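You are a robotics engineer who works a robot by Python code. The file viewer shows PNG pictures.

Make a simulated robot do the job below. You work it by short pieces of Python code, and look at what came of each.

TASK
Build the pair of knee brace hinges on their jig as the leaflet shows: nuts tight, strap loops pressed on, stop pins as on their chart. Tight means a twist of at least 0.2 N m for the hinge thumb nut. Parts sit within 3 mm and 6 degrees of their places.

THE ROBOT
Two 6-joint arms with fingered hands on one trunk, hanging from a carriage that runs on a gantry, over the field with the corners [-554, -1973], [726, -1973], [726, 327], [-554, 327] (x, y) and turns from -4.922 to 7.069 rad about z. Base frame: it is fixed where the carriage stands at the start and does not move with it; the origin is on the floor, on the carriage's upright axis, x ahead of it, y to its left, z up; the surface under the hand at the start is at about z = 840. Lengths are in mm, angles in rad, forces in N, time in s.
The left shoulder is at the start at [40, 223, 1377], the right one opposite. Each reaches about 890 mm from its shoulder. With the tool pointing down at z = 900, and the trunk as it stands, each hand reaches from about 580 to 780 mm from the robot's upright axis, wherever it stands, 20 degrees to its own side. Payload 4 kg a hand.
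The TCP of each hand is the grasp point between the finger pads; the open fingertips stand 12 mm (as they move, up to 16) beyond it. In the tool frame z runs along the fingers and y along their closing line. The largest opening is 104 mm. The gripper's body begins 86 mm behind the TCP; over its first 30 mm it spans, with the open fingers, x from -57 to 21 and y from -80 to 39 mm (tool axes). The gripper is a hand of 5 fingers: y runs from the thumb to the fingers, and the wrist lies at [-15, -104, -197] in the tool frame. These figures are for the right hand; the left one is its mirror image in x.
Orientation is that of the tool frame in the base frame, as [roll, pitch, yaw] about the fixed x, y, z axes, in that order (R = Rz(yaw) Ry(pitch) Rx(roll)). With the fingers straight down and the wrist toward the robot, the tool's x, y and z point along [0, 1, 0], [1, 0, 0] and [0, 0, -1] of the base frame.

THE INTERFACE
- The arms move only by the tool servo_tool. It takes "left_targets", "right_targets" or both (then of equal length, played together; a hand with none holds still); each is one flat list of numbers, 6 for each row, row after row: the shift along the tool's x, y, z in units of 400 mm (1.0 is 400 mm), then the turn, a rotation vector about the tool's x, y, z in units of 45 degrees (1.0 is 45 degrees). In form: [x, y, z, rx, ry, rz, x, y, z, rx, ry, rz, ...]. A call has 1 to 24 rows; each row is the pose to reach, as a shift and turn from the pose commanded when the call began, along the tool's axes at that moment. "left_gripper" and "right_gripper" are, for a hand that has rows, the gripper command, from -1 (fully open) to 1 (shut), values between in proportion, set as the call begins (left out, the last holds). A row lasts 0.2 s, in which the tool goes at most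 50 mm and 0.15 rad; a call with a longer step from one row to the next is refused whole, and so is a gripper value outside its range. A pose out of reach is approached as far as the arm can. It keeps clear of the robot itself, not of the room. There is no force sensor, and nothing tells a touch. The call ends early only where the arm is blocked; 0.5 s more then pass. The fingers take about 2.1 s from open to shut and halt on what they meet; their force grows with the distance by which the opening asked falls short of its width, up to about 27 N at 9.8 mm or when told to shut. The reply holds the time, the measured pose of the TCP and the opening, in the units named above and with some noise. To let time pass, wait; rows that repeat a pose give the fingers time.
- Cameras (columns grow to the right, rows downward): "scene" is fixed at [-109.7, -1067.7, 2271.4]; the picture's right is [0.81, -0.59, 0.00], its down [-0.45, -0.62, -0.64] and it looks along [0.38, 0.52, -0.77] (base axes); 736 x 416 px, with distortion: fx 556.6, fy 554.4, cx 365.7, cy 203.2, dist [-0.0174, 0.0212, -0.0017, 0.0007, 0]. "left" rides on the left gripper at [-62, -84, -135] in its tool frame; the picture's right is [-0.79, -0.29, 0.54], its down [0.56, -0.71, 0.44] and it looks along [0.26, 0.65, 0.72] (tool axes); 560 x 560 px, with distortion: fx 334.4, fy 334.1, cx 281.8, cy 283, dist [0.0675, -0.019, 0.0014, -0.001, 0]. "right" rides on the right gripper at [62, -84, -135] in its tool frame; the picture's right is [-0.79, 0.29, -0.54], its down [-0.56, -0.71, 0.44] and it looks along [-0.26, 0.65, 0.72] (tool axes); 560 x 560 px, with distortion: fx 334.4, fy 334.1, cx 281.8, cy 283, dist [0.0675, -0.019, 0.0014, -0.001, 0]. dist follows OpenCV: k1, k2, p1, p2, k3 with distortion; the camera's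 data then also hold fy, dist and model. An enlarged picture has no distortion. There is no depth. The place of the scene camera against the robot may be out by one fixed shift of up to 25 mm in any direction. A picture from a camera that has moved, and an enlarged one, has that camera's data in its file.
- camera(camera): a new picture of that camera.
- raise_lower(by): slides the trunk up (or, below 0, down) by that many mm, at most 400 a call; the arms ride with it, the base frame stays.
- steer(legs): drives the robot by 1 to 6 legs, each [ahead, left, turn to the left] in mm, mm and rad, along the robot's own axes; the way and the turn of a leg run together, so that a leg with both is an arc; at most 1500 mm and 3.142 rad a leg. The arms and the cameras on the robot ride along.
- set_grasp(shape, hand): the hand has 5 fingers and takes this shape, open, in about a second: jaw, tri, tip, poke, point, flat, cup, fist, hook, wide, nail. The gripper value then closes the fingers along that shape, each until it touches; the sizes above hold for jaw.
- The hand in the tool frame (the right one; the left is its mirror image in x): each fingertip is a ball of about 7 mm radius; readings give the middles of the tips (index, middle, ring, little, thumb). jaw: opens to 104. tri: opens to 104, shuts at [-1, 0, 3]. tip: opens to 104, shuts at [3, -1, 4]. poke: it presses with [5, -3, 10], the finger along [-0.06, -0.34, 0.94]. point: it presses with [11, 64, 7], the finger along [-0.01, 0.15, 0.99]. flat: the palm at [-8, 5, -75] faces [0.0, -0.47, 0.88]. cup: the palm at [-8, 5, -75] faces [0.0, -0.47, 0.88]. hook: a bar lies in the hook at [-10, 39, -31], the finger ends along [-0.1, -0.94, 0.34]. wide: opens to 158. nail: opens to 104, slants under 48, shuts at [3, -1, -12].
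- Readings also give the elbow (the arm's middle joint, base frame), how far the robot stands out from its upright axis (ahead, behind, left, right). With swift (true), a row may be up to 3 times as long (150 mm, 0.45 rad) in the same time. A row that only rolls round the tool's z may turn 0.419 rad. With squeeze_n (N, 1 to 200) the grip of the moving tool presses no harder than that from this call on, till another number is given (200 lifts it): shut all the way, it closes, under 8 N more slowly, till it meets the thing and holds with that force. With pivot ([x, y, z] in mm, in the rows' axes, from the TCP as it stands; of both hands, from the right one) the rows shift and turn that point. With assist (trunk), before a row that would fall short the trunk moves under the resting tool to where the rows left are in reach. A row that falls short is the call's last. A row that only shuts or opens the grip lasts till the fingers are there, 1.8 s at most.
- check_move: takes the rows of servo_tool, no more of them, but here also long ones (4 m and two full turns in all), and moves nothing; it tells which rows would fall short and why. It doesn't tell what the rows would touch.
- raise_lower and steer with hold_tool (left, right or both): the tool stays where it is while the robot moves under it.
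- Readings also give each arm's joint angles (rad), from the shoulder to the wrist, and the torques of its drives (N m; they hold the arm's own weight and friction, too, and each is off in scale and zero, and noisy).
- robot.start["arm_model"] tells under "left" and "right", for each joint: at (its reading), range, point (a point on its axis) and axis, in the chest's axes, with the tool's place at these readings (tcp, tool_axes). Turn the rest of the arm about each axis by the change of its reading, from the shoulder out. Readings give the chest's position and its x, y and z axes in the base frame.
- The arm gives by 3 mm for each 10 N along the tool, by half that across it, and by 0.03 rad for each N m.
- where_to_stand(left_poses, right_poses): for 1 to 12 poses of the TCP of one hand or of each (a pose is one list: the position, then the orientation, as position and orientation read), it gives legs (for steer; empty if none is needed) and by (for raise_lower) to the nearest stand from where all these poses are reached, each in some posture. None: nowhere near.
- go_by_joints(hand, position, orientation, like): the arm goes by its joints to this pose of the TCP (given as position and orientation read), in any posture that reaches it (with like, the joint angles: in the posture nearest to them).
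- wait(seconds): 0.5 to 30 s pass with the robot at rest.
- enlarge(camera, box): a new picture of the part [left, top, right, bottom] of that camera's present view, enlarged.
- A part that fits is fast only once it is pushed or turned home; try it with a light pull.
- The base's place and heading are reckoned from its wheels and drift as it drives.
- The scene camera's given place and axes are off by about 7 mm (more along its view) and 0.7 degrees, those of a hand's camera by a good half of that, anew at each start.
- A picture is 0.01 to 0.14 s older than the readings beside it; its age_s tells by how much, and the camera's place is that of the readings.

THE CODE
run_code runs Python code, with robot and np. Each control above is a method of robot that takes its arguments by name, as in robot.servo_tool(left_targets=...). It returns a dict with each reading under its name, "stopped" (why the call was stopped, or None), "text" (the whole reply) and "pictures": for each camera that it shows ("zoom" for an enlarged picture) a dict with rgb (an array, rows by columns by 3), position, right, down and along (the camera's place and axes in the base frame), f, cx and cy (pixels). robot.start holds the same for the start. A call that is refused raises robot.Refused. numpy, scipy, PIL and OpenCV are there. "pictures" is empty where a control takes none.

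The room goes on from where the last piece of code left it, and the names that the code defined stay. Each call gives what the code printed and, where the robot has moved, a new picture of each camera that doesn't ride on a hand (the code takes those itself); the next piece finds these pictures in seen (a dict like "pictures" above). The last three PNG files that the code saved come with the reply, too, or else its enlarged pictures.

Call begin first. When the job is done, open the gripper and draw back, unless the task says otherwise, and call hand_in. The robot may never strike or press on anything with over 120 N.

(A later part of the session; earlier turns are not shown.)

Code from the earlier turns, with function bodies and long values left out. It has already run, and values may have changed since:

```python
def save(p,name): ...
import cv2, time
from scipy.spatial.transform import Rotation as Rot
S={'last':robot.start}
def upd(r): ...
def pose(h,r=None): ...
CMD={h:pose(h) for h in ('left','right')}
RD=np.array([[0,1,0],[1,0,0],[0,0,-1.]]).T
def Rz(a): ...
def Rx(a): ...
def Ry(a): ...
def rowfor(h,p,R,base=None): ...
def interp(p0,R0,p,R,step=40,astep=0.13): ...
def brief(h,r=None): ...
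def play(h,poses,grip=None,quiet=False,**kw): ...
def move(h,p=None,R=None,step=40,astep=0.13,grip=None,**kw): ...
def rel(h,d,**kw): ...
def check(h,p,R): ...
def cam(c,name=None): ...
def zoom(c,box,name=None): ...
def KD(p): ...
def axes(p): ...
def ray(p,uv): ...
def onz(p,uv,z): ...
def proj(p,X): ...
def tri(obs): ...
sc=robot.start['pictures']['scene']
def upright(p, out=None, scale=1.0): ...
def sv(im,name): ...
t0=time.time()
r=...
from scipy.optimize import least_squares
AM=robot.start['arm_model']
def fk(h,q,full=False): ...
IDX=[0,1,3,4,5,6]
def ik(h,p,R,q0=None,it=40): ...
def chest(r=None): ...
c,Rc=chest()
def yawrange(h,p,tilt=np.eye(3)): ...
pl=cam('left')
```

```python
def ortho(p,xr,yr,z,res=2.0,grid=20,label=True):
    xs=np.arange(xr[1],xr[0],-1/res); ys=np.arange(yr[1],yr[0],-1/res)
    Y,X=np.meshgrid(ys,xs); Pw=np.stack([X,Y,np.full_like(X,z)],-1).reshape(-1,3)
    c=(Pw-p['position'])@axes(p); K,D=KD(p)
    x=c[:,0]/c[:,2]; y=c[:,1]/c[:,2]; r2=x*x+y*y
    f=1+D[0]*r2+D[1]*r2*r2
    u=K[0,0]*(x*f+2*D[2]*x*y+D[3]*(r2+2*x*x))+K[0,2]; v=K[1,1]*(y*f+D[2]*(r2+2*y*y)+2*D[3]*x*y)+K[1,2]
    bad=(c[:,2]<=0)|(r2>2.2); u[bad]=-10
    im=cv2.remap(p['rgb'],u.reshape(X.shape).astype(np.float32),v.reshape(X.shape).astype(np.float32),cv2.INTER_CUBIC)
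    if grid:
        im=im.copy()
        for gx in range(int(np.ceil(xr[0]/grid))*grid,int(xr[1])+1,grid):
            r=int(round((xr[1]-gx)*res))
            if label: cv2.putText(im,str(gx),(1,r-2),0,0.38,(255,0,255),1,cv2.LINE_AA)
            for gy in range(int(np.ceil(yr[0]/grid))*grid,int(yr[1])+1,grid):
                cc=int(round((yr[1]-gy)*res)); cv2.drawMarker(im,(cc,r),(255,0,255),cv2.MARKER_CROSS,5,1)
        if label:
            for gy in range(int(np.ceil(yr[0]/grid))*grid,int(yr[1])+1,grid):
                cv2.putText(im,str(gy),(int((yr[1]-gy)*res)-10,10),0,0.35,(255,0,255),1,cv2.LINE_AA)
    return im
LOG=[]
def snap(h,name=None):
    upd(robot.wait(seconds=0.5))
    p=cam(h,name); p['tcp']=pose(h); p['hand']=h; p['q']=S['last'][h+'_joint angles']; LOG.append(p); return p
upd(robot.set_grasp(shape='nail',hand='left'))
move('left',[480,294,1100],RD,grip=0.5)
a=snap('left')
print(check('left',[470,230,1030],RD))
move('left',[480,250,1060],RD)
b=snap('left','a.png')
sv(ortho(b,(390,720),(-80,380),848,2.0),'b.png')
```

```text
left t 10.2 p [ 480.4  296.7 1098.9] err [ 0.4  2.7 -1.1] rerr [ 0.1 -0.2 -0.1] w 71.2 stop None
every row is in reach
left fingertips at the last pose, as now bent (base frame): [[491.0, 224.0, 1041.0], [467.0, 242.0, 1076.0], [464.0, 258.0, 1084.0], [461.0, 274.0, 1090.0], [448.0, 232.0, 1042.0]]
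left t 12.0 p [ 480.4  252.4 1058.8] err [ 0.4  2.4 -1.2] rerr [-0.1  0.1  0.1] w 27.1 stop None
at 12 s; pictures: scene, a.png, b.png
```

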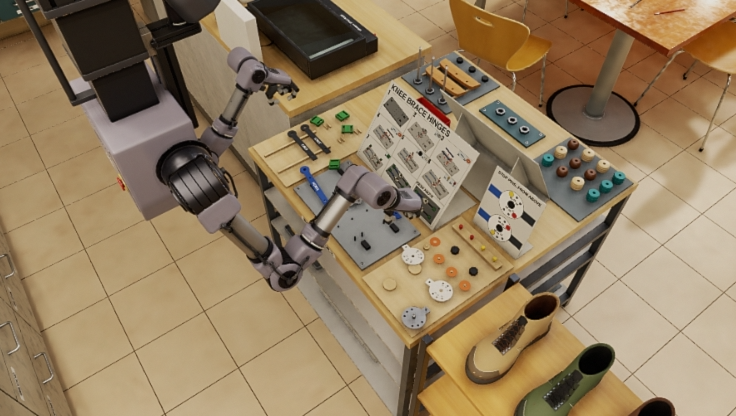

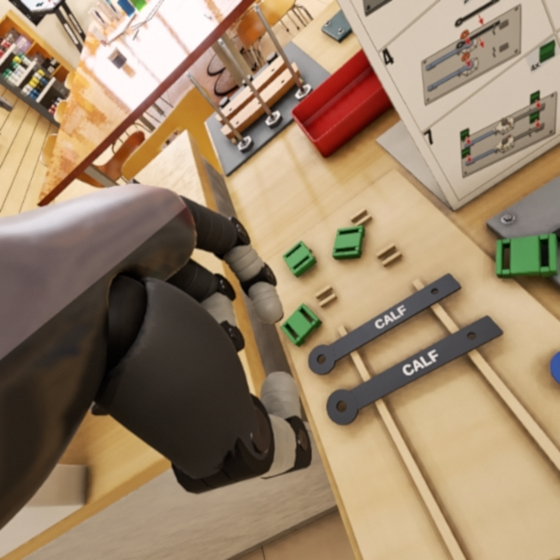

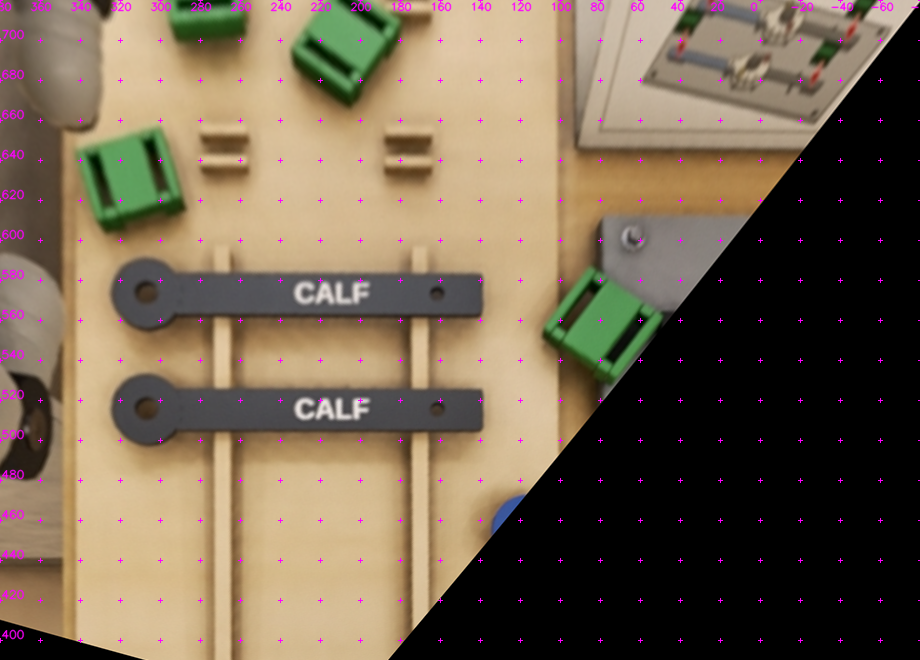

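```python
def mount(p):
    t,R=p['tcp']; return R.T@(p['position']-t), R.T@axes(p)
for pp,RR in [([500,180,1020],RD),([540,130,1000],Rz(-25)@RD),([560,260,1000],Rz(20)@RD),([520,170,1060],Rz(-40)@RD)]:
    tx=check('left',pp,RR)
    if not tx.startswith('every'): print(tx); continue
    move('left',pp,RR); snap('left')
for p in LOG:
    m=mount(p); c,Rc=chest()
    print(m[0],m[1][:,2],m[1][:,0], 'fk-read',fk('left',p['q'])[0]+c-p['tcp'][0])
sv(np.vstack([np.hstack([LOG[2]['rgb'],LOG[3]['rgb']]),np.hstack([LOG[4]['rgb'],LOG[-1]['rgb']])]),'a.png')
```

```text
left hand would fall short: row 1 (row 1: the arm would meet the robot's body; short by 57.0 mm and 0.0 rad; no clear posture reaches the last pose from here; it does with the tool turned by [0.262, 0.0, 0.0] rad about the base axes; with assist the robot looks for a place from which the rows are in reach)
left fingertips at the last pose, as now bent (base frame): [[521.0, 174.0, 1032.0], [497.0, 192.0, 1067.0], [494.0, 208.0, 1075.0], [491.0, 224.0, 1080.0], [480.0, 181.0, 1033.0]]
left hand would fall short: row 1 (row 1: the arm would meet the robot's body; short by 98.0 mm and 0.279 rad; another posture of the arm reaches the last pose; with assist the robot looks for a place from which the rows are in reach)
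left fingertips at the last pose, as now bent (base frame): [[556.0, 116.0, 1012.0], [542.0, 143.0, 1047.0], [546.0, 159.0, 1055.0], [550.0, 175.0, 1061.0], [522.0, 140.0, 1013.0]]
left t 13.5 p [560.6 261.7 999.1] err [ 0.6  1.7 -0.9] rerr [-0.1  0.  -0. ] w 27.0 stop None
left t 16.1 p [ 519.4  171.1 1059.4] err [-0.6  1.1 -0.6] rerr [-0.2 -0.2 -0.1] w 27.0 stop None
[ -63.103  -85.365 -134.901] [0.26  0.647 0.716] [-0.788 -0.287  0.545] fk-read [-0.06  -1.908  0.154]
[ -60.504  -85.069 -136.104] [0.259 0.647 0.717] [-0.789 -0.286  0.544] fk-read [0.759 0.37  0.917]
[ -61.312  -82.936 -135.076] [0.257 0.647 0.718] [-0.789 -0.289  0.543] fk-read [ 1.282 -0.427  0.624]
[ -60.133  -84.105 -136.439] [0.257 0.649 0.716] [-0.787 -0.29   0.545] fk-read [1.464 1.045 1.282]
Traceback (most recent call last):
  File "code11", line 11, in <module>
    sv(np.vstack([np.hstack([LOG[2]['rgb'],LOG[3]['rgb']]),np.hstack([LOG[4]['rgb'],LOG[-1]['rgb']])]),'a.png')
                                                                      ~~~^^^
IndexError: list index out of range
at 17 s; pictures: scene
```

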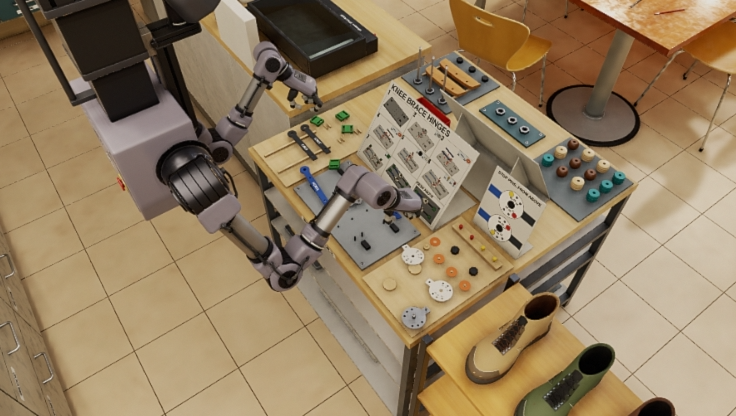

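```python
# true commanded pose differs from my book by the start offset
for h in ('left','right'):
    p_true=np.array(AM[h]['tcp'])+np.array([0,0,1377.1]); R_true=np.array(AM[h]['tool_axes']).T
    p_s,R_s=pose(h,robot.start)
    print(h,p_true-p_s,np.degrees(Rot.from_matrix(R_true@R_s.T).as_rotvec()))
def snap(h,name=None,wait=0.5):
    if wait: upd(robot.wait(seconds=wait))
    p=cam(h,name); p['tcp']=pose(h); p['hand']=h; p['q']=S['last'][h+'_joint angles']; p['cmd']=CMD[h]; p['chest']=chest(); LOG.append(p); return p
n0=len(LOG)
for pp,RR in [([520,200,1060],Rz(-40)@RD),([560,200,1020],Rz(-20)@RD),([580,170,1000],Rz(-50)@RD),([600,220,1000],Rz(-70)@RD),([540,250,1050],Rz(-45)@Ry(15)@RD),([560,220,1100],Rz(-30)@Ry(-15)@RD),([560,200,1060],Rx(-15)@RD),([520,230,1000],Rz(-10)@RD),([560,240,1120],Rz(-40)@Rx(15)@RD),([560,300,1060],Rz(-35)@RD)]:
    tx=check('left',pp,RR)
    if not tx.startswith('every'): print(tx[:200]); continue
    move('left',pp,RR); snap('left')
def sheet(ps,n=3,s=0.6):
    ims=[cv2.resize(p['rgb'] if isinstance(p,dict) else p,None,fx=s,fy=s,interpolation=cv2.INTER_AREA) for p in ps]
    while len(ims)%n: ims.append(np.zeros_like(ims[0]))
    return np.vstack([np.hstack(ims[i:i+n]) for i in range(0,len(ims),n)])
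sv(sheet(LOG[n0:],4,0.55),'a.png')
```

```text
left [ 0.7  2.2 -0.6] [-0.109 -0.091  0.068]
right [ 0.3 -0.2  0.6] [ 0.12  -0.04  -0.006]
left t 17.3 p [ 520.   202.7 1059.7] err [ 0.   2.7 -0.3] rerr [-0.2 -0.   0.1] w 27.0 stop None
left t 18.8 p [ 559.9  202.2 1020.2] err [-0.1  2.2  0.2] rerr [ 0.   0.  -0.2] w 27.0 stop None
left t 20.7 p [580.5 172.1 998.4] err [ 0.5  2.1 -1.6] rerr [-0.1 -0.  -0.1] w 27.0 stop None
left t 22.2 p [601.3 222.8 999. ] err [ 1.3  2.8 -1. ] rerr [-0.2 -0.3 -0.1] w 27.0 stop None
left t 23.9 p [ 541.9  252.6 1048.1] err [ 1.9  2.6 -1.9] rerr [-0.  -0.3  0.3] w 27.0 stop None
left t 25.8 p [ 560.1  222.3 1099.6] err [ 0.1  2.3 -0.4] rerr [-0.2 -0.2 -0.1] w 27.0 stop None
left t 27.6 p [ 560.7  201.1 1059.9] err [ 0.7  1.1 -0.1] rerr [-0.2 -0.3 -0.1] w 27.0 stop None
left t 29.1 p [521.  232.7 999.1] err [ 1.   2.7 -0.9] rerr [ 0.  -0.2  0.1] w 27.0 stop None
left t 31.0 p [ 559.9  242.4 1120.4] err [-0.1  2.4  0.4] rerr [ 0.  -0.1 -0.2] w 27.0 stop None
left t 32.5 p [ 560.8  303.5 1060.6] err [0.8 3.5 0.6] rerr [-0.3 -0.2  0. ] w 27.1 stop None
at 33 s; pictures: scene, a.png
```

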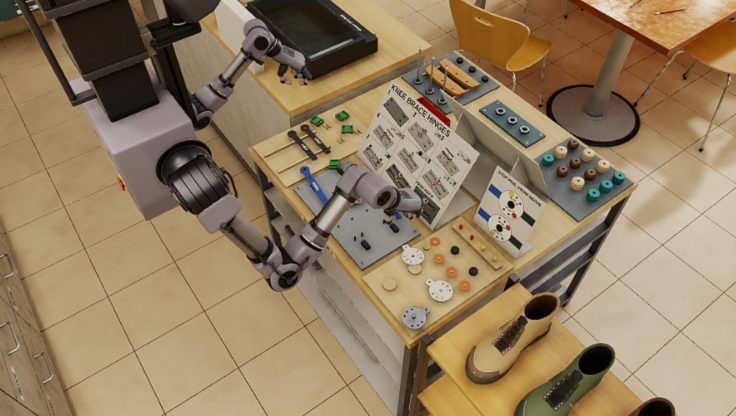

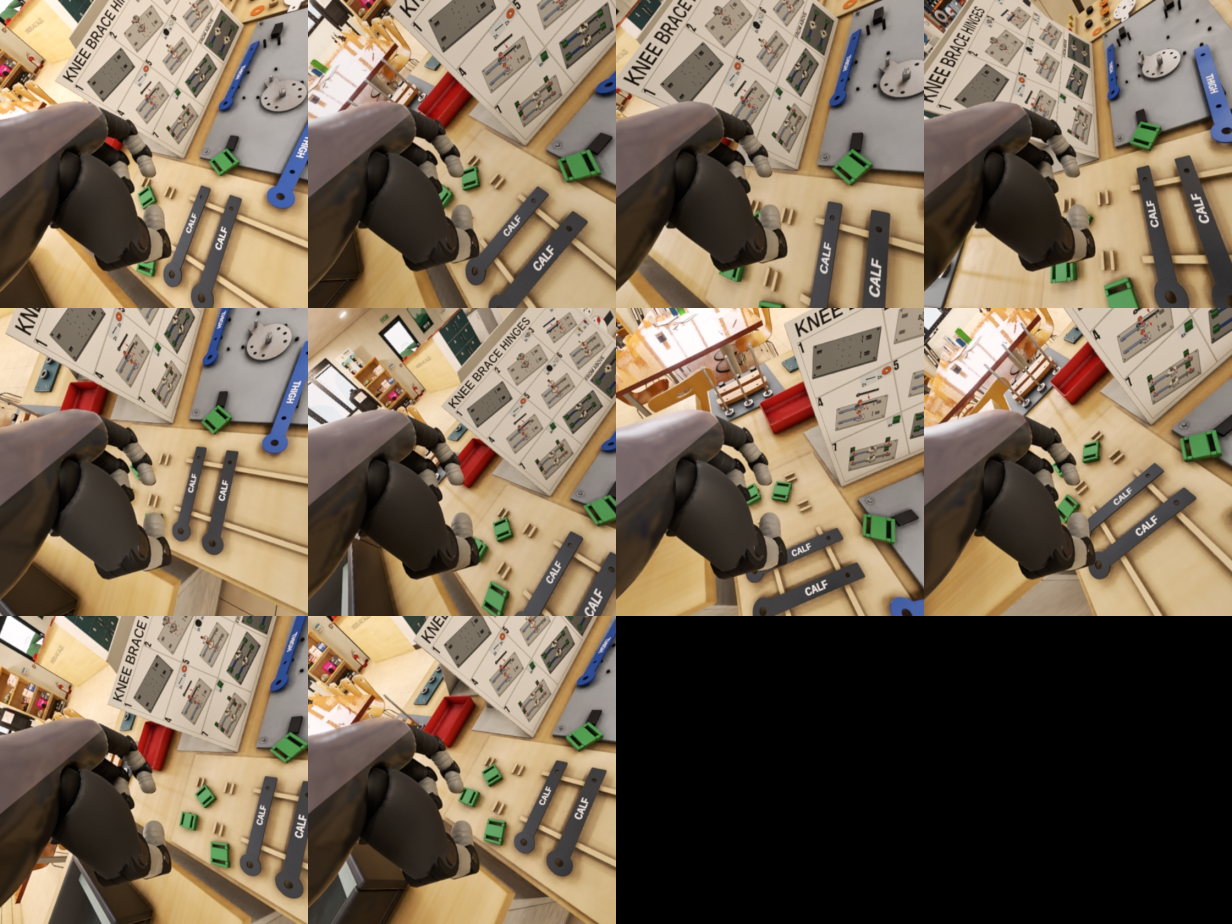

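```python
def fixT(h,pr):
    p_true=np.array(AM[h]['tcp'])+np.array([0,0,1377.1]); R_true=Rot.from_matrix(np.array(AM[h]['tool_axes']).T).as_matrix()
    p_s,R_s=pose(h,robot.start); dR=R_true@R_s.T
    return p_true+dR@(pr[0]-p_s), dR@pr[1]
for h in CMD: CMD[h]=fixT(h,CMD[h])
for p in LOG:
    if 'cmd' in p: p['cmd']=fixT(p['hand'],p['cmd'])
from scipy.sparse import lil_matrix
def handmask(h):
    m=np.full((560,560),255,np.uint8)
    poly=np.array([[0,195],[140,170],[230,195],[295,290],[320,380],[325,480],[190,510],[90,440],[0,550]])
    if h=='right': poly=np.c_[560-poly[:,0],poly[:,1]-8]; 
    cv2.fillPoly(m,[poly.astype(np.int32)],0); return m
def tracks(ps,h,tol=6):
    sift=cv2.SIFT_create(3000,contrastThreshold=0.02); F=[]
    for p in ps:
        g=cv2.cvtColor(p['rgb'],cv2.COLOR_RGB2GRAY)
        k,d=sift.detectAndCompute(g,handmask(h))
        uv=np.array([x.pt for x in k])-0.25
        K,D=KD(p); x=cv2.undistortPoints(uv[:,None],K,D)[:,0]
        dr=np.c_[x,np.ones(len(x))]@axes(p).T; dr/=np.linalg.norm(dr,axis=1)[:,None]
        d=np.sqrt(d/d.sum(1,keepdims=True)).astype(np.float32)
        F.append((uv,d,dr))
    par={}
    def find(a):
        while par.setdefault(a,a)!=a: a=par[a]
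        return a
    bf=cv2.BFMatcher()
    for i in range(len(ps)):
        for j in range(i+1,len(ps)):
            b=ps[j]['position']-ps[i]['position']
            for m,n in bf.knnMatch(F[i][1],F[j][1],k=2):
                if m.distance>0.7*n.distance: continue
                d1=F[i][2][m.queryIdx]; d2=F[j][2][m.trainIdx]
                nn=np.cross(b,d1); nn/=np.linalg.norm(nn)
                if abs(nn@d2)*334>tol*2: continue
                par[find((i,m.queryIdx))]=find((j,m.trainIdx))
    G={}
    for a in list(par): G.setdefault(find(a),[]).append(a)
    T=[]
    for g in G.values():
        if len(g)<3 or len(set(a[0] for a in g))<len(g): continue
        obs=[(i,F[i][0][k]) for i,k in g]
        X,res=tri([(ps[i],uv) for i,uv in obs])
        dist=np.linalg.norm(X-ps[g[0][0]]['position'])
        if dist>900 or dist<120 or max(res)/dist*334>tol: continue
        if np.dot(X-ps[g[0][0]]['position'],ps[g[0][0]]['along'])<0: continue
        T.append((X,obs))
    return T
NOM={'left':(np.array([-62,-84,-135.]),None),'right':(np.array([62,-84,-135.]),None)}
def projc(c,K,D):
    x=c[:,0]/c[:,2]; y=c[:,1]/c[:,2]; r2=x*x+y*y; f=1+D[0]*r2+D[1]*r2*r2
    return np.c_[K[0,0]*(x*f+2*D[2]*x*y+D[3]*(r2+2*x*x))+K[0,2], K[1,1]*(y*f+D[2]*(r2+2*y*y)+2*D[3]*x*y)+K[1,2]]
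def bundle(ps,h,T,sp=0.6,sr=0.002):
    t0=np.mean([mount(p)[0] for p in ps],0); M0=Rot.from_matrix([mount(p)[1] for p in ps]).mean().as_matrix()
    n=len(ps); K,D=KD(ps[0])
    ci=np.array([i for X,o in T for i,uv in o]); pi=np.array([k for k,(X,o) in enumerate(T) for _ in o]); UV=np.array([uv for X,o in T for i,uv in o])
    Pc=np.array([p['cmd'][0] for p in ps]); Rc=np.array([p['cmd'][1] for p in ps])
    def unpack(x):
        tm=t0+x[:3]; Mm=M0@Rot.from_rotvec(x[3:6]/300).as_matrix()
        dv=x[6:6+6*n].reshape(n,6); X=x[6+6*n:].reshape(-1,3)
        Rt=Rot.from_rotvec(dv[:,3:]/300).as_matrix()@Rc; Pt=Pc+dv[:,:3]
        return tm,Mm,dv,X,Pt,Rt
    def f(x):
        tm,Mm,dv,X,Pt,Rt=unpack(x)
        C=Pt+Rt@tm; A=Rt@Mm
        c=np.einsum('ni,nij->nj',X[pi]-C[ci],A[ci])
        e=(projc(c,K,D)-UV)/0.35
        e=e/np.sqrt(np.sqrt(1+(e**2).sum(1,keepdims=True)/2))
        return np.r_[e.ravel(),(dv[:,:3]/sp).ravel(),(dv[:,3:]/300/sr).ravel(),x[:3]/4,x[3:6]/300/0.01]
    x0=np.r_[np.zeros(6+6*n),np.array([X for X,o in T]).ravel()]
    m=len(ci); Sp=lil_matrix((2*m+6*n+6,len(x0)),dtype=int)
    for k in range(m):
        Sp[2*k:2*k+2,:6]=1; Sp[2*k:2*k+2,6+6*ci[k]:12+6*ci[k]]=1; Sp[2*k:2*k+2,6+6*n+3*pi[k]:9+6*n+3*pi[k]]=1
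    Sp[2*m:,:6+6*n]=1
    from scipy.optimize._numdiff import approx_derivative, group_columns
    import scipy.sparse as sps, scipy.sparse.linalg as spl
    Sp=Sp.tocsr(); gr=group_columns(Sp); x=x0.copy()
    for it in range(25):
        r=f(x); J=approx_derivative(f,x,method='2-point',abs_step=1e-5,sparsity=(Sp,gr))
        Hh=(J.T@J+1e-4*sps.eye(len(x))).tocsc(); dx=-spl.spsolve(Hh,J.T@r); x+=dx*0.8
        if np.abs(dx[:6+6*n]).max()<0.003: break
    tm,Mm,dv,X,Pt,Rt=unpack(x)
    cov=spl.spsolve(Hh,np.eye(len(x))[:,:6])[:6]
    print('it',it,'tracks',len(T),'obs',m,'med res px',np.median(np.abs(f(x)[:2*m]))*0.35)
    print('mount',tm,'shift',x[:3],'rot deg',np.degrees(x[3:6]/300),'sd',np.sqrt(np.diag(cov)))
    for i,p in enumerate(ps):
        c,Rch=p['chest']; Pf,Rf=fk(h,p['q']); Pf=c+Rch@Pf; Rf=Rch@Rf
        print(i,(ci==i).sum(),'dev',dv[i,:3].round(2),np.degrees(dv[i,3:]/300).round(2),'| read',(p['tcp'][0]-Pc[i]).round(1),'| fk',(Pf-Pc[i]).round(1),np.degrees(Rot.from_matrix(Rf@Rc[i].T).as_rotvec()).round(2))
    return tm,Mm,X,Pt,Rt
psL=LOG[n0:]
TL=tracks(psL,'left'); print(len(TL))
resL=bundle(psL,'left',TL)
```

```text
822
it 8 tracks 822 obs 3899 med res px 0.10873600462375506
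mount [ -60.522  -79.317 -132.176] shift [1.313 4.815 3.078] rot deg [ 0.309  0.43  -0.391] sd [0.693 0.699 1.153 0.6   0.58  0.817]
0 525 dev [-0.25  0.11  0.46] [-0.15  0.07  0.1 ] | read [-1.1  0.7 -0.1] | fk [-0.3  0.1  0.5] [-0.16  0.07 -0.06]
1 365 dev [-0.29  0.45 -0.26] [ 0.22  0.02 -0.21] | read [-0.7  0.4  0.5] | fk [-0.4  0.5 -1. ] [ 0.25  0.04 -0.33]
2 491 dev [-0.14  0.02 -0.17] [-0.01  0.07  0.18] | read [-0.7 -0.5 -1. ] | fk [-0.1  0.5 -0.8] [0.05 0.07 0.12]
3 312 dev [ 0.01 -0.21  0.59] [-0.05 -0.08  0.06] | read [-0.1 -0.  -0.1] | fk [ 0.4 -0.3  0.3] [-0.06 -0.11 -0.05]
4 345 dev [ 0.55  0.21 -0.54] [ 0.09 -0.1   0.06] | read [ 1.6  0.3 -1.4] | fk [ 1.2 -0.3 -0.2] [ 0.09 -0.16 -0.03]
5 485 dev [ 0.27 -0.51 -0.08] [-0.06  0.08 -0.05] | read [-1.  -0.2 -0.2] | fk [-0.1  0.   0.2] [-0.02  0.09 -0.18]
6 306 dev [ 0.32 -0.16 -0.03] [-0.1  -0.15 -0.22] | read [ 0.2 -0.9 -0.7] | fk [ 0.9 -0.   0.4] [-0.04 -0.3  -0.26]
7 224 dev [-0.09 -0.01 -0.24] [0.09 0.12 0.15] | read [ 0.1  0.6 -0.3] | fk [0.2 0.3 0.1] [ 0.1  -0.04  0.15]
8 463 dev [ 0.1  -0.16 -0.06] [ 0.11  0.07 -0.1 ] | read [-0.8  0.3  0.7] | fk [ 0.5 -0.   0.7] [ 0.19  0.04 -0.17]
9 383 dev [-0.48  0.27  0.34] [-0.16 -0.11  0.04] | read [0.2 1.4 1.3] | fk [-0.2  0.2  0.7] [-0.15 -0.18 -0.11]
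at 33 s; pictures: none, as the robot has not moved
```

```python
MOUNT={'left':(resL[0],resL[1])}
def fkw(h,q=None,ch=None):
    c,Rch=ch or chest(); P,R=fk(h,q if q is not None else S['last'][h+'_joint angles'])
    return c+Rch@P, Rot.from_matrix(Rch@R).as_matrix()
def blend(a,b,w):
    return a[0]*(1-w)+b[0]*w, a[1]@Rot.from_rotvec(Rot.from_matrix(a[1].T@b[1]).as_rotvec()*w).as_matrix()
def setpose(p,h,T):
    tm,Mm=MOUNT[h]; A=T[1]@Mm
    p['position']=T[0]+T[1]@tm; p['right'],p['down'],p['along']=A.T; p['T']=T; return p
for i,p in enumerate(psL): setpose(p,'left',(resL[3][i],resL[4][i]))
X=resL[2]
for n,(xr,yr) in dict(calf1=((550,600),(180,240)),calf2=((490,540),(180,240))).items():
    s=(X[:,0]>xr[0])&(X[:,0]<xr[1])&(X[:,1]>yr[0])&(X[:,1]<yr[1]); print(n,s.sum(),np.median(X[s],0),np.std(X[s,2]))
s=X[:,2]<875
s&=(X[:,0]<650)&(X[:,1]<130)
print(X[s].round(1))
L=X[(X[:,2]>870)&(X[:,0]>600)&(X[:,1]<100)]
A=np.c_[L[:,1],L[:,2]-850,np.ones(len(L))]; w=np.linalg.lstsq(A,L[:,0],rcond=None)[0]
for _ in range(3):
    g=np.abs(A@w-L[:,0])<3; w=np.linalg.lstsq(A[g],L[g,0],rcond=None)[0]
print('leaflet x=',w,L[:,2].max())
sv(ortho(psL[9],(440,760),(0,380),858,2.5),'a.png')
sv(ortho(psL[4],(380,660),(-150,200),858,2.5),'b.png')
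```

```text
calf1 21 [570.449 207.145 863.647] 3.5089921158650292
calf2 22 [514.74  205.994 863.672] 3.6753685184707336
[[ 591.4   91.   855.6]
 [ 574.7   97.7  855.5]
 [ 573.1   85.6  864.2]
 [ 557.5   97.3  862.5]
 [ 555.4  104.4  852.3]
 [ 555.7   92.8  862.7]
 [ 560.5   61.2  868.4]
 [ 542.6  124.3  845.8]
 [ 602.9  -61.   859.6]
 [ 550.2   53.9  862.8]
 [ 541.    76.3  866.2]
 [ 541.    76.3  866.2]
 [ 534.4   74.8  866.6]
 [ 519.4  129.6  853.8]
 [ 534.1   69.4  864.6]
 [ 527.7   84.9  837.3]
 [ 531.6   75.7  859.1]
 [ 610.2   76.7  844.2]
 [ 592.4   79.7  850.5]
 [ 576.8   83.2  866.3]
 [ 572.9   85.7  864.4]
 [ 586.7   42.4  847.5]
 [ 552.7  101.2  861.9]
 [ 601.2  -56.8  852.9]
 [ 555.7   34.2  858.5]
 [ 536.1   80.2  865.3]
 [ 604.5 -121.5  861.5]
 [ 559.2   15.3  860.8]
 [ 595.  -103.6  861.3]
 [ 531.8   84.7  854.2]
 [ 599.9 -117.   849.3]
 [ 599.9 -132.5  860.9]
 [ 531.8   76.1  859.9]
 [ 592.8 -149.2  864.2]
 [ 595.2 -159.9  863. ]
 [ 595.2 -159.9  863. ]
 [ 586.9 -148.   856.3]
 [ 583.3 -147.5  856.3]
 [ 562.1  -95.1  862.2]
 [ 525.7  -57.4  862.4]
 [ 571.2 -222.4  856.8]
 [ 525.9  -67.6  863.4]
 [ 569.4 -224.6  846.7]
 [ 549.8 -220.2  863.1]
 [ 503.6  -47.6  861.7]
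 [ 508.2  -71.7  867.4]
 [ 501.1  -72.   864.2]
 [ 538.5 -224.4  860.9]
 [ 599.9  -55.4  856.2]
 [ 600.7  -56.   853.9]
 [ 570.3  -76.5  856.1]
 [ 520.9   69.2  852.4]
 [ 494.7  -55.4  858.5]
 [ 453.3   46.8  865.4]
 [ 454.    38.6  866. ]
 [ 449.8   46.7  865.3]
 [ 446.3   42.5  866.2]
 [ 447.4   34.9  865.4]
 [ 621.5  -44.1  844.7]
 [ 549.9   94.4  864.8]
 [ 604.8 -144.8  862.1]
 [ 603.2 -156.9  863.3]
 [ 543.5  -77.   855.6]
 [ 535.2  -97.8  860.6]
 [ 521.2 -108.4  866.6]
 [ 503.6  -47.6  861.7]
 [ 488.8  -94.6  866.1]
 [ 453.    25.   864.7]
 [ 449.2   22.4  866.1]
 [ 647.2   99.9  859.6]
 [ 622.2   80.8  841.3]
 [ 597.   -98.4  859.1]
 [ 628.3   94.4  845.1]
 [ 574.9  100.4  850.3]
 [ 541.1   93.4  853.5]
 [ 555.1   58.9  869.3]
 [ 614.3  -55.1  859.1]
 [ 557.9   96.8  861.3]
 [ 536.1   80.   864.9]
 [ 631.6  102.3  849.1]
 [ 599.2   63.4  857.2]
 [ 550.6   93.5  863.6]
 [ 559.1   55.9  872.6]
 [ 605.    64.   852.4]
 [ 552.8  101.1  861.7]
 [ 621.3  -37.9  844.3]
 [ 546.7   51.6  860.2]
 [ 630.3   66.8  849.7]
 [ 604.8   87.   845.5]
 [ 600.3 -118.4  848.2]
 [ 598.9 -127.1  858.6]
 [ 601.7 -166.8  862.9]
 [ 590.7 -107.1  855.7]
 [ 593.6 -142.6  862.6]
 [ 536.3   83.6  863.6]
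 [ 533.8  -99.9  871.3]
 [ 519.8  -77.8  861.6]
 [ 638.8  -80.6  832.6]
 [ 602.5 -127.6  860.9]
 [ 561.7  106.1  858.7]
 [ 594.2 -128.3  863.5]
 [ 596.  -141.   862.6]
 [ 542.8   86.5  869.1]
 [ 649.5   83.   847.9]
 [ 645.8   20.1  842.8]
 [ 605.3   66.5  854.1]
 [ 577.9   90.3  872.5]
 [ 598.  -164.4  862.9]
 [ 642.7   94.1  843.8]
 [ 557.1  104.5  862.6]
 [ 601.6 -166.5  862.8]]
leaflet x= [ -0.001   0.582 654.179] 1102.9880337106465
at 33 s; pictures: a.png, b.png
```

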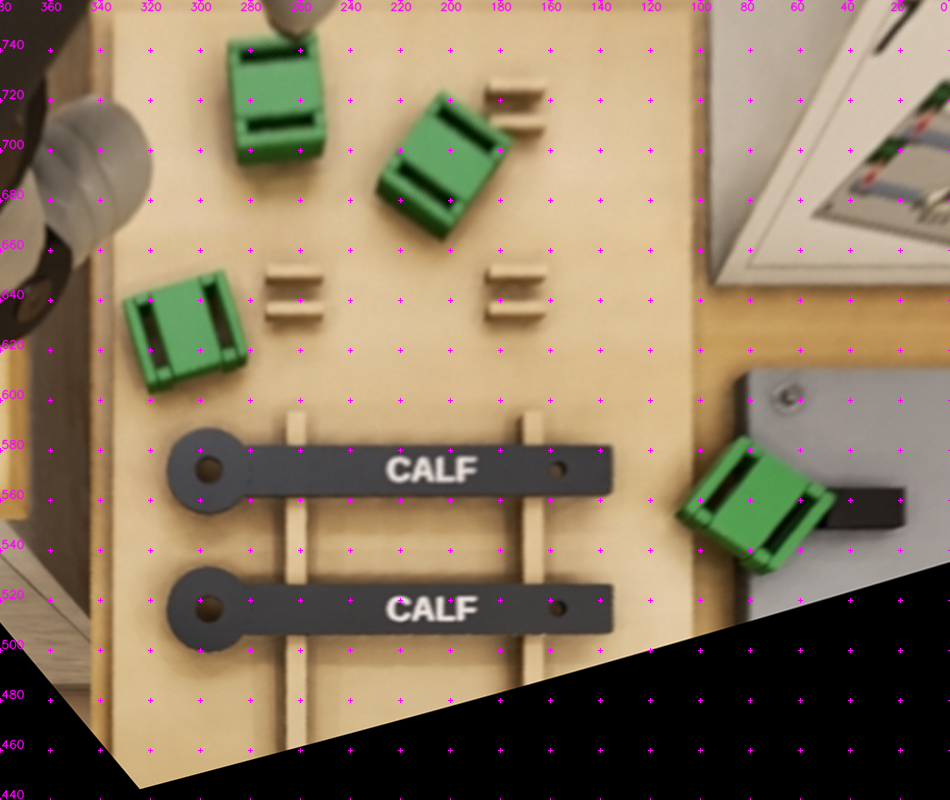

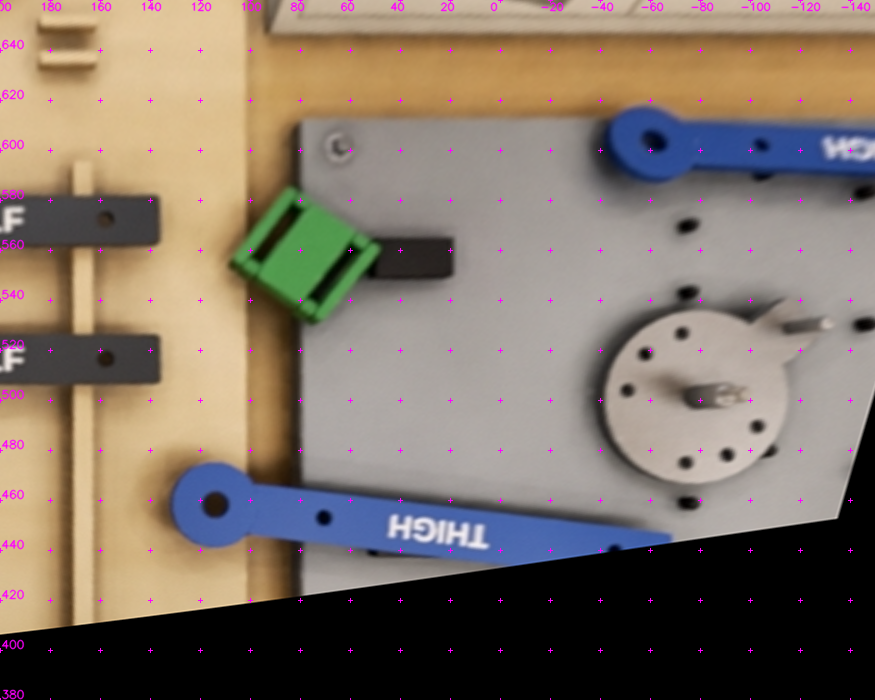

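```python
BASE=[np.array([0,0,1377.1]),np.eye(3)]
def chest(r=None): return BASE[0].copy(),BASE[1].copy()
def drive(dx=0,dy=0,dth=0,dz=0):
    c0,R0=chest(); loc={h:(R0.T@(CMD[h][0]-c0),R0.T@CMD[h][1]) for h in CMD}
    if dx or dy or dth:
        r=upd(robot.steer(legs=[[float(dx),float(dy),float(dth)]]))
        if r['stopped']: print('STOPPED',r['stopped'])
    if dz:
        r=upd(robot.raise_lower(by=float(dz)))
        if r['stopped']: print('STOPPED',r['stopped'])
    r=upd(robot.wait(seconds=0.5))
    BASE[0]=np.array(r['chest position']); BASE[1]=Rot.from_matrix(np.array(r['chest axes']).T).as_matrix()
    for h in CMD: CMD[h]=(BASE[0]+BASE[1]@loc[h][0],BASE[1]@loc[h][1])
    print('base',r['robot x, y, heading'],r['chest position'],r['chest axes'][0])
    for h in CMD: brief(h)
move('left',[480,280,1150],RD)
move('right',[520,-330,1060],RD,grip=0.5)
drive(-60,150)
n1=len(LOG)
for pp,RR in [([500,-180,1020],RD),([500,-150,1000],Rz(30)@RD),([520,-200,1060],Rz(50)@RD),([540,-120,1000],Rz(70)@RD),([500,-150,1060],Rz(30)@Ry(18)@RD),([520,-150,1080],Rz(20)@Ry(-18)@RD),([520,-120,1040],Rx(18)@RD),([500,-200,1040],Rx(-18)@RD),([540,-100,1020],Rz(-30)@RD),([500,-250,1000],Rz(15)@RD),([480,-120,980],Rz(10)@Ry(20)@RD)]:
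    tx=check('right',pp,RR)
    if not tx.startswith('every'): print(tx[:200]); continue
    move('right',pp,RR); snap('right')
psR=LOG[n1:]
sv(sheet(psR,4,0.55),'a.png')
TR=tracks(psR,'right')
resR=bundle(psR,'right',TR)
```

```text
left t 34.4 p [ 487.1  283.6 1142.7] err [ 7.1  3.6 -7.3] rerr [-0.1 -0.1 -3. ] w 27.1 stop None
right t 35.1 p [ 520.  -328.7 1060.5] err [0.  1.3 0.5] rerr [-0.1 -0.  -0. ] w 31.7 stop None
base [-59.8, 153.1, 0.004] [-60.9, 150.7, 1376.6] [1.0, 0.0001, 0.0]
left t 37.3 p [ 429.3  434.8 1142. ] err [10.228  4.052 -7.5  ] rerr [ 0.1 -0.2 -3. ] w 27.1 stop None
right t 37.3 p [ 460.9 -177.4 1059.9] err [1.767 1.848 0.4  ] rerr [-0.1 -0.  -0.1] w 26.5 stop None
right t 38.3 p [ 501.3 -177.8 1018.1] err [ 1.3  2.2 -1.9] rerr [-0.1  0.1 -0. ] w 26.5 stop None
right t 40.3 p [ 501.7 -149.2 1002.7] err [1.7 0.8 2.7] rerr [ 0.  -0.   0.3] w 26.5 stop None
right t 41.8 p [ 522.1 -199.  1061.1] err [2.1 1.  1.1] rerr [-0.1  0.1 -0. ] w 26.5 stop None
right t 43.9 p [ 542.  -118.4  999.3] err [ 2.   1.6 -0.7] rerr [-0.   0.1  0. ] w 26.5 stop None
right t 46.0 p [ 501.5 -150.3 1059.1] err [ 1.5 -0.3 -0.9] rerr [ 0.1 -0.4 -0.2] w 26.5 stop None
right t 48.2 p [ 522.4 -150.9 1080.4] err [ 2.4 -0.9  0.4] rerr [ 0.  -0.1  0.1] w 26.5 stop None
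right t 50.0 p [ 520.7 -120.1 1039.6] err [ 0.7 -0.1 -0.4] rerr [ 0.  0. -0.] w 26.5 stop None
right t 52.0 p [ 501.1 -199.9 1041.9] err [1.1 0.1 1.9] rerr [-0.   0.3  0.1] w 26.5 stop None
right t 53.9 p [ 542.2  -99.1 1018.9] err [ 2.2  0.9 -1.1] rerr [ 0.1 -0.2  0. ] w 26.5 stop None
right t 56.2 p [ 501.6 -249.  1000.8] err [1.6 1.  0.8] rerr [-0.  -0.2  0. ] w 26.5 stop None
right t 58.1 p [ 481.4 -119.9  980.2] err [1.4 0.1 0.2] rerr [-0.3 -0.1  0.1] w 26.5 stop None
it 9 tracks 909 obs 3924 med res px 0.09941693953385453
mount [  57.036  -86.642 -132.647] shift [-3.29  -2.655  3.081] rot deg [ 0.306 -0.347  0.16 ] sd [0.543 0.578 0.859 0.507 0.473 0.586]
0 552 dev [-0.15  0.38  0.25] [0.04 0.08 0.02] | read [ 1.3  2.2 -1.8] | fk [ 0.1 -0.2 -0.2] [0.01 0.05 0.04]
1 340 dev [-0.67  0.8   0.31] [0.15 0.05 0.03] | read [2.1 0.7 2.4] | fk [-0.4 -0.1  0.1] [0.15 0.08 0.04]
2 238 dev [ 0.3   0.44 -0.7 ] [-0.14 -0.02 -0.15] | read [2.2 1.1 1. ] | fk [ 0.7  0.2 -1.2] [-0.09  0.13 -0.1 ]
3 99 dev [-0.09 -0.29 -1.32] [-0.04  0.05 -0.04] | read [ 2.1  1.5 -0.6] | fk [ 0.2 -0.4 -1.7] [0.03 0.31 0.05]
4 372 dev [ 0.45 -0.39  0.16] [ 0.13 -0.2  -0.07] | read [ 1.6 -0.3 -0.8] | fk [ 0.9 -1.  -0.4] [ 0.19 -0.31 -0.07]
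5 328 dev [ 0.4  -0.34  0.46] [ 0.05 -0.07  0.02] | read [ 2.  -0.5  0.7] | fk [ 0.6 -1.3 -0.4] [-0.04 -0.15  0.04]
6 392 dev [-0.25 -0.69 -0.09] [-0.07 -0.02  0.05] | read [ 0.9 -0.1  0. ] | fk [ 0.3 -1.5 -0.2] [-0.06 -0.16  0.05]
7 417 dev [-0.47 -0.35  0.43] [0.02 0.3  0.02] | read [0.8 0.3 1.7] | fk [ 0.1 -0.6  0.3] [-0.01  0.29  0.06]
8 429 dev [ 0.54  0.48 -0.11] [ 0.09 -0.12  0.09] | read [ 2.   0.9 -1.2] | fk [ 1.  -0.4 -0.7] [ 0.01 -0.25  0.12]
9 498 dev [0.21 0.23 0.67] [ 0.03 -0.14 -0.12] | read [1.8 1.3 0.8] | fk [0.2 0.3 0.3] [ 0.1  -0.14 -0.11]
10 259 dev [-0.25 -0.27 -0.07] [-0.21  0.02  0.15] | read [ 1.4 -0.2  0.1] | fk [ 0.2 -1.3 -0.5] [-0.21 -0.2   0.16]
at 59 s; pictures: scene, a.png
```

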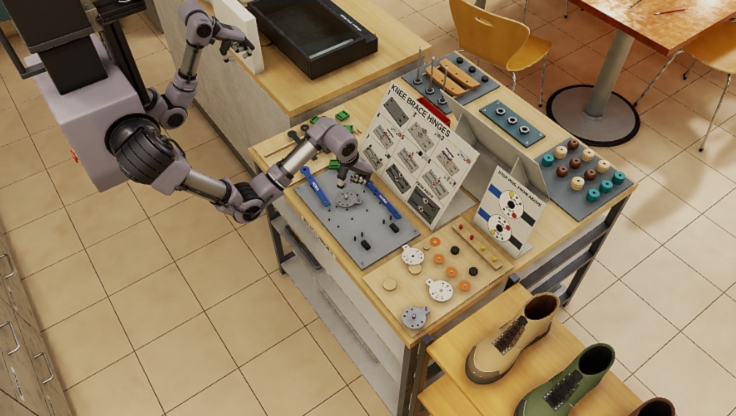

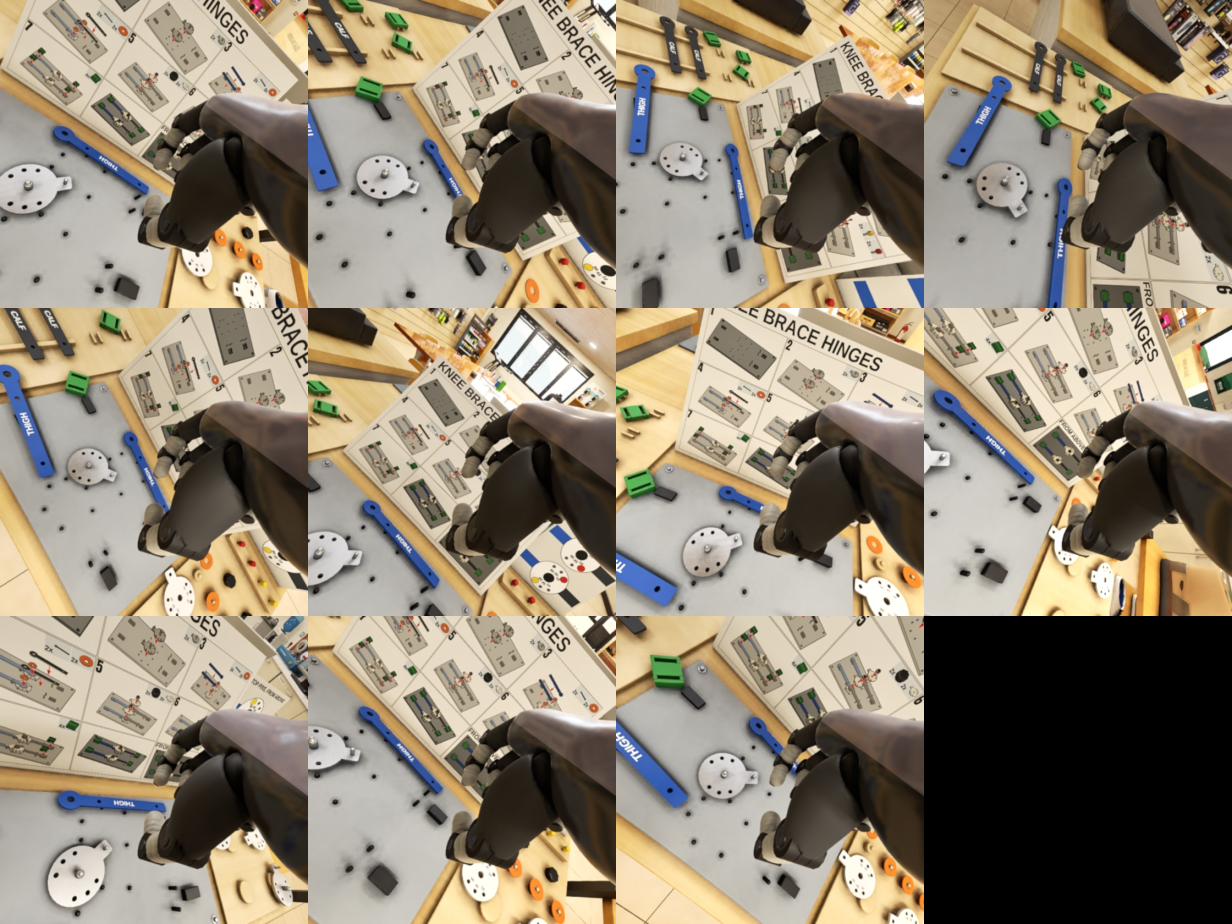

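```python
MOUNT['right']=(resR[0],resR[1])
for i,p in enumerate(psR): setpose(p,'right',(resR[3][i],resR[4][i]))
CMD['left']=fkw('left')
def est(h,contact=False):
    f=fkw(h)
    if contact or np.linalg.norm(f[0]-CMD[h][0])>3: return f
    return f[0]*0.5+CMD[h][0]*0.5, blend(CMD[h],f,0.7)[1]
def snap(h,name=None,wait=0.5,contact=False):
    if wait: upd(robot.wait(seconds=wait))
    p=cam(h,name); p['hand']=h; p['q']=S['last'][h+'_joint angles']; p['cmd']=CMD[h]; p['chest']=chest(); p['tcp']=pose(h)
    return setpose(p,h,est(h,contact))
def zat(h,X,half=30,name=None,contact=False,T=None):
    # enlarged picture round world point X, half = half width in mm
    T=T or est(h,contact)
    p=dict(f=334.4,fy=334.1,cx=281.8,cy=283.0,dist=np.array([0.0675,-0.019,0.0014,-0.001,0])); setpose(p,h,T)
    uv=proj(p,X)[0]; d=(np.array(X)-p['position'])@p['along']; s=min(279,max(46.5,half*334/d))
    u=np.clip(uv[0],s,560-s); v=np.clip(uv[1],s,560-s)
    z=zoom(h,[round(u-s),round(v-s),round(u+s),round(v+s)],name); z['hand']=h
    return setpose(z,h,T)
def brief(h,r=None):
    r=r or S['last']; f=fkw(h)
    e=Rot.from_matrix(f[1]@CMD[h][1].T).as_rotvec()
    print(h,'t',r['time'],'cmd',CMD[h][0].round(1),'fk-cmd',(f[0]-CMD[h][0]).round(1),np.degrees(e).round(1),'w',r[h+'_width'],('STOP '+r['stopped']) if r.get('stopped') else '', 'SHORT' if 'short' in r['text'] else '')
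X=resR[2]
L=X[(X[:,2]>870)&(X[:,0]>630)&(X[:,1]<100)&(X[:,1]>-300)]
A=np.c_[L[:,1],L[:,2]-850,np.ones(len(L))]; w=np.linalg.lstsq(A,L[:,0],rcond=None)[0]
for _ in range(4):
    g=np.abs(A@w-L[:,0])<max(3,np.median(np.abs(A@w-L[:,0]))); w=np.linalg.lstsq(A[g],L[g,0],rcond=None)[0]
print('leaflet x=',w)
sv(ortho(psR[4],(380,660),(-320,140),850,2.4),'a.png')
z=zat('right',[503,-78,860],55,'b.png')
```

```text
leaflet x= [ -0.003   0.576 653.538]
at 59 s; pictures: a.png, b.png
```

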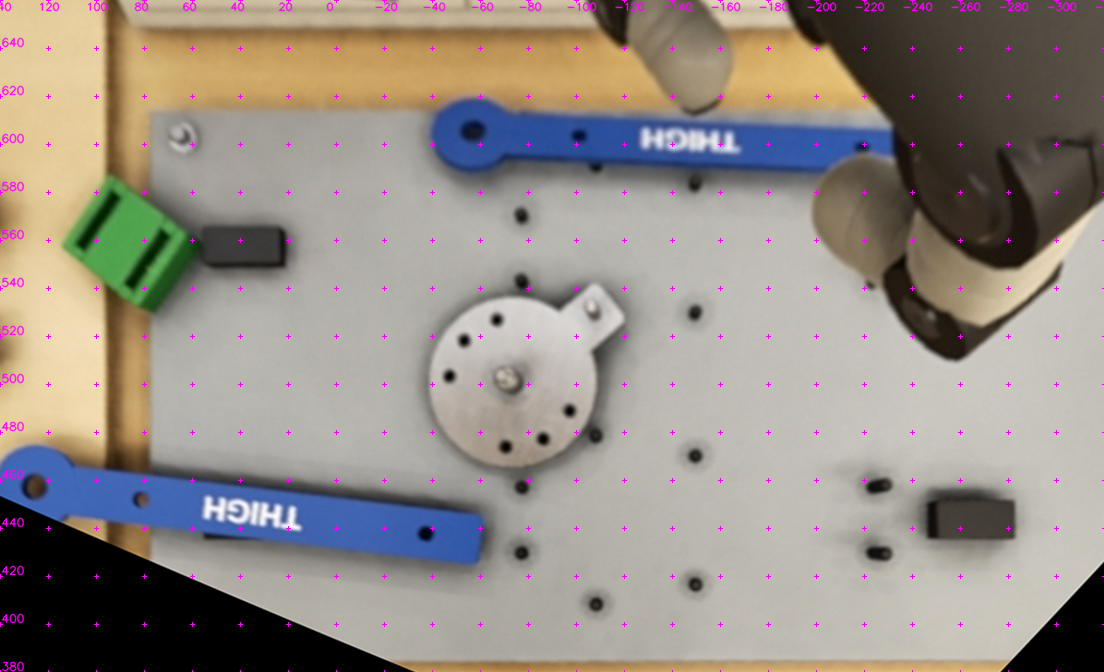

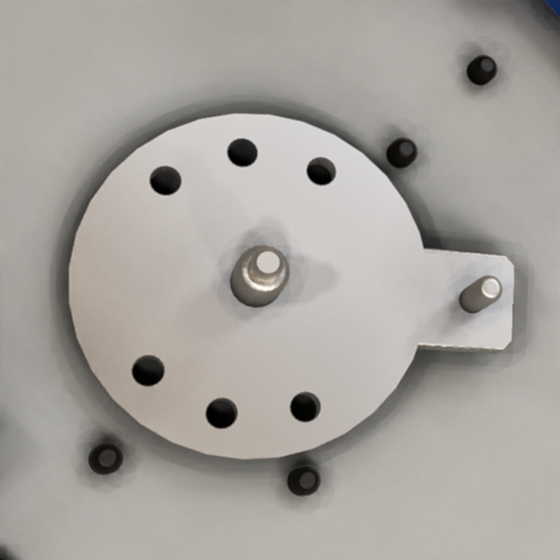

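```python
from scipy.ndimage import map_coordinates, gaussian_filter
def circ(c,r,R=np.eye(3),n=48,a0=0,a1=360):
    a=np.radians(np.linspace(a0,a1,n,endpoint=(a1-a0)<360))
    P=np.c_[r*np.cos(a),r*np.sin(a),0*a]@R.T+c; Tn=np.c_[-np.sin(a),np.cos(a),0*a]@R.T
    return P,Tn
def seg(a,b,n=12):
    a=np.array(a,float);b=np.array(b,float); t=np.linspace(0.08,0.92,n)[:,None]
    return a+(b-a)*t,np.tile((b-a)/np.linalg.norm(b-a),(n,1))
def cat(l): return np.vstack([a for a,b in l]),np.vstack([b for a,b in l])
def pj(p,X):
    K,D=KD(p); return projc((np.atleast_2d(X)-p['position'])@axes(p),K,D)
def efit(pics,model,x0,free=None,search=(3,1.5,0.8,0.5),prior=None,verbose=True,thr=3.0):
    x=np.array(x0,float); free=list(range(len(x))) if free is None else free
    ims=[gaussian_filter(p['rgb'].astype(np.float32),(1,1,0)) for p in pics]
    for s in search:
      for rep in range(2):
        obs=[]
        for p,im in zip(pics,ims):
            P,Tn=model(x,p); uv=pj(p,P); t=pj(p,P+0.1*Tn)-uv; t/=np.linalg.norm(t,axis=1)[:,None]+1e-9; nr=np.c_[t[:,1],-t[:,0]]
            sc_=p['f']/np.mean((P-p['position'])@p['along']); w=max(2.0,s*sc_)
            k=np.arange(-w-1,w+1.01,0.5); Q=uv[:,None]+k[None,:,None]*nr[:,None]
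            prof=np.stack([map_coordinates(im[...,c],[Q[...,1],Q[...,0]],order=1,mode='nearest') for c in range(3)],-1)
            g=np.linalg.norm(prof[:,2:]-prof[:,:-2],axis=-1); kk=k[1:-1]
            gw=g*np.exp(-0.5*(kk/w)**2)
            j=np.clip(gw.argmax(1),1,len(kk)-2); ii=np.arange(len(j))
            a,b,c=g[ii,j-1],g[ii,j],g[ii,j+1]; off=np.clip(0.5*(a-c)/np.minimum(a-2*b+c,-1e-6),-1,1)*0.5
            H,W=im.shape[:2]
            ok=(b>thr)&(b>=a)&(b>=c)&(uv[:,0]>2)&(uv[:,0]<W-3)&(uv[:,1]>2)&(uv[:,1]<H-3)
            if 'mask' in p: ok&=p['mask'][np.clip(uv[:,1],0,H-1).astype(int),np.clip(uv[:,0],0,W-1).astype(int)]>0
            obs.append((uv+(kk[j]+off)[:,None]*nr,nr,ok,sc_))
        def f(y):
            xx=x.copy(); xx[free]=y
            r=[(((pj(p,model(xx,p)[0])-o[0])*o[1]).sum(1)/o[3])[o[2]] for p,o in zip(pics,obs)]
            if prior is not None: r.append(((xx-np.array(x0))/np.array(prior))[free]*0.3)
            return np.concatenate(r)
        sol=least_squares(f,x[free],loss='cauchy',f_scale=max(0.12,s/4),diff_step=None,x_scale=1.0); x[free]=sol.x
    r=f(x[free])
    if verbose: print('fit',x.round(2),'n',len(r),'inl',(np.abs(r)<0.25).mean().round(2),'med',np.median(np.abs(r)).round(3))
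    return x
def draw(p,P,col=(255,0,255),im=None):
    im=p['rgb'].copy() if im is None else im
    for u in pj(p,P):
        if np.all(np.abs(u)<5000): cv2.circle(im,(int(u[0]*8),int(u[1]*8)),7,col,-1,cv2.LINE_AA,3)
    return im
def showfit(pics,model,x,name='a.png',n=3,s=1.0):
    sv(sheet([draw(p,model(x,p)[0]) for p in pics],min(n,len(pics)),s),name)
def go(h,p,R=None,**kw):
    R=CMD[h][1] if R is None else R
    ps=interp(*CMD[h],p,R,kw.get('step',40),kw.get('astep',0.13))
    for i in range(0,1):
        rows=[]
        sel=ps if len(ps)<=24 else [ps[int(k)] for k in np.linspace(0,len(ps)-1,24)]
        for a,b in sel: rows+=rowfor(h,a,b)
        tx=robot.check_move(**{h+'_targets':[float(v) for v in rows]})['text']
        if not tx.startswith('every'): raise RuntimeError(tx[:420])
    return move(h,p,R,**kw)
def view(h,X,yaw,hgt=80,off=(30,15),tilt=np.eye(3),**kw):
    R=Rz(yaw)@tilt@RD; o=np.array([off[0]*(1 if h=='right' else -1),off[1],hgt])
    go(h,np.array(X,float)-R@o,R,quiet=True,**kw); upd(robot.wait(seconds=0.5))
B1=[]
for yaw in (-45,15,80):
    view('right',[502,-73,856],yaw,85,off=(40,25)); B1.append(zat('right',[502,-76,860],62))
sv(sheet(B1,3,1),'a.png')
```

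```text
Traceback (most recent call last):
  File "code17", line 63, in <module>
    view('right',[502,-73,856],yaw,85,off=(40,25)); B1.append(zat('right',[502,-76,860],62))
    ~~~~^^^^^^^^^^^^^^^^^^^^^^^^^^^^^^^^^^^^^^^^^^
  File "code17", line 60, in view
    go(h,np.array(X,float)-R@o,R,quiet=True,**kw); upd(robot.wait(seconds=0.5))
    ~~^^^^^^^^^^^^^^^^^^^^^^^^^^^^^^^^^^^^^^^^^^^
  File "code17", line 56, in go
    if not tx.startswith('every'): raise RuntimeError(tx[:420])
                                   ^^^^^^^^^^^^^^^^^^^^^^^^^^^^
RuntimeError: right hand would fall short: row 6, 7, 8 (row 6: the arm would meet the robot's body; short by 5.0 mm and 0.087 rad; another posture of the arm reaches the last pose; with assist the robot looks for a place from which the rows are in reach)
right fingertips at the last pose, as now bent (base frame): [[476.0, -91.0, 953.0], [447.0, -88.0, 988.0], [434.0, -97.0, 997.0], [420.0, -106.0, 1002.0], [443.0, -68.0, 954.0]]
at 59 s; pictures: scene
```

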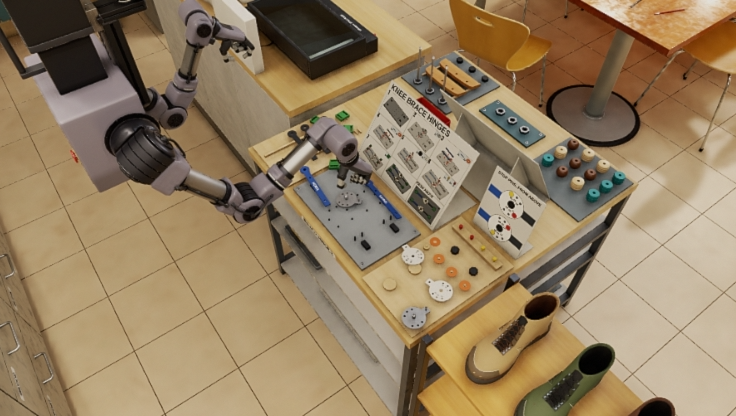

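```python
pl=snap('left','a.png')
zs=zoom('scene',[160,0,340,130],'b.png')
print(S['last']['left_joint angles'],S['last']['left_elbow'])
# self-collision map for the right arm
def ok(h,p,R): return check(h,p,R).startswith('every')
c=BASE[0]
for x in (480,540,600,660):
    print(x,[(y,[a for a in (-100,-75,-50,-25,0,90,110) if ok('right',[c[0]+x,c[1]+y,880],Rz(a)@RD)]) for y in (-230,-300,-370)])
```

```text
[0.428, 0.101, 0.0, 2.238, 0.145, -2.011, 0.042] [149.4, 411.1, 1076.8]
480 [(-230, [0, 90, 110]), (-300, [-100, -75, -50, -25, 0, 90, 110]), (-370, [-100, -75, -50, -25, 0, 90, 110])]
540 [(-230, [0, 90, 110]), (-300, [-100, -75, -50, -25, 0, 90, 110]), (-370, [-100, -75, -50, -25, 0, 90])]
600 [(-230, [-100, -75, -50, -25, 0, 90]), (-300, [-100, -75, -50, -25, 0]), (-370, [-100, -75, -50, -25, 0])]
660 [(-230, [-75, -50, -25, 0]), (-300, [-75, -50, -25, 0]), (-370, [-75, -50, -25, 0])]
at 59 s; pictures: scene, a.png, b.png
```

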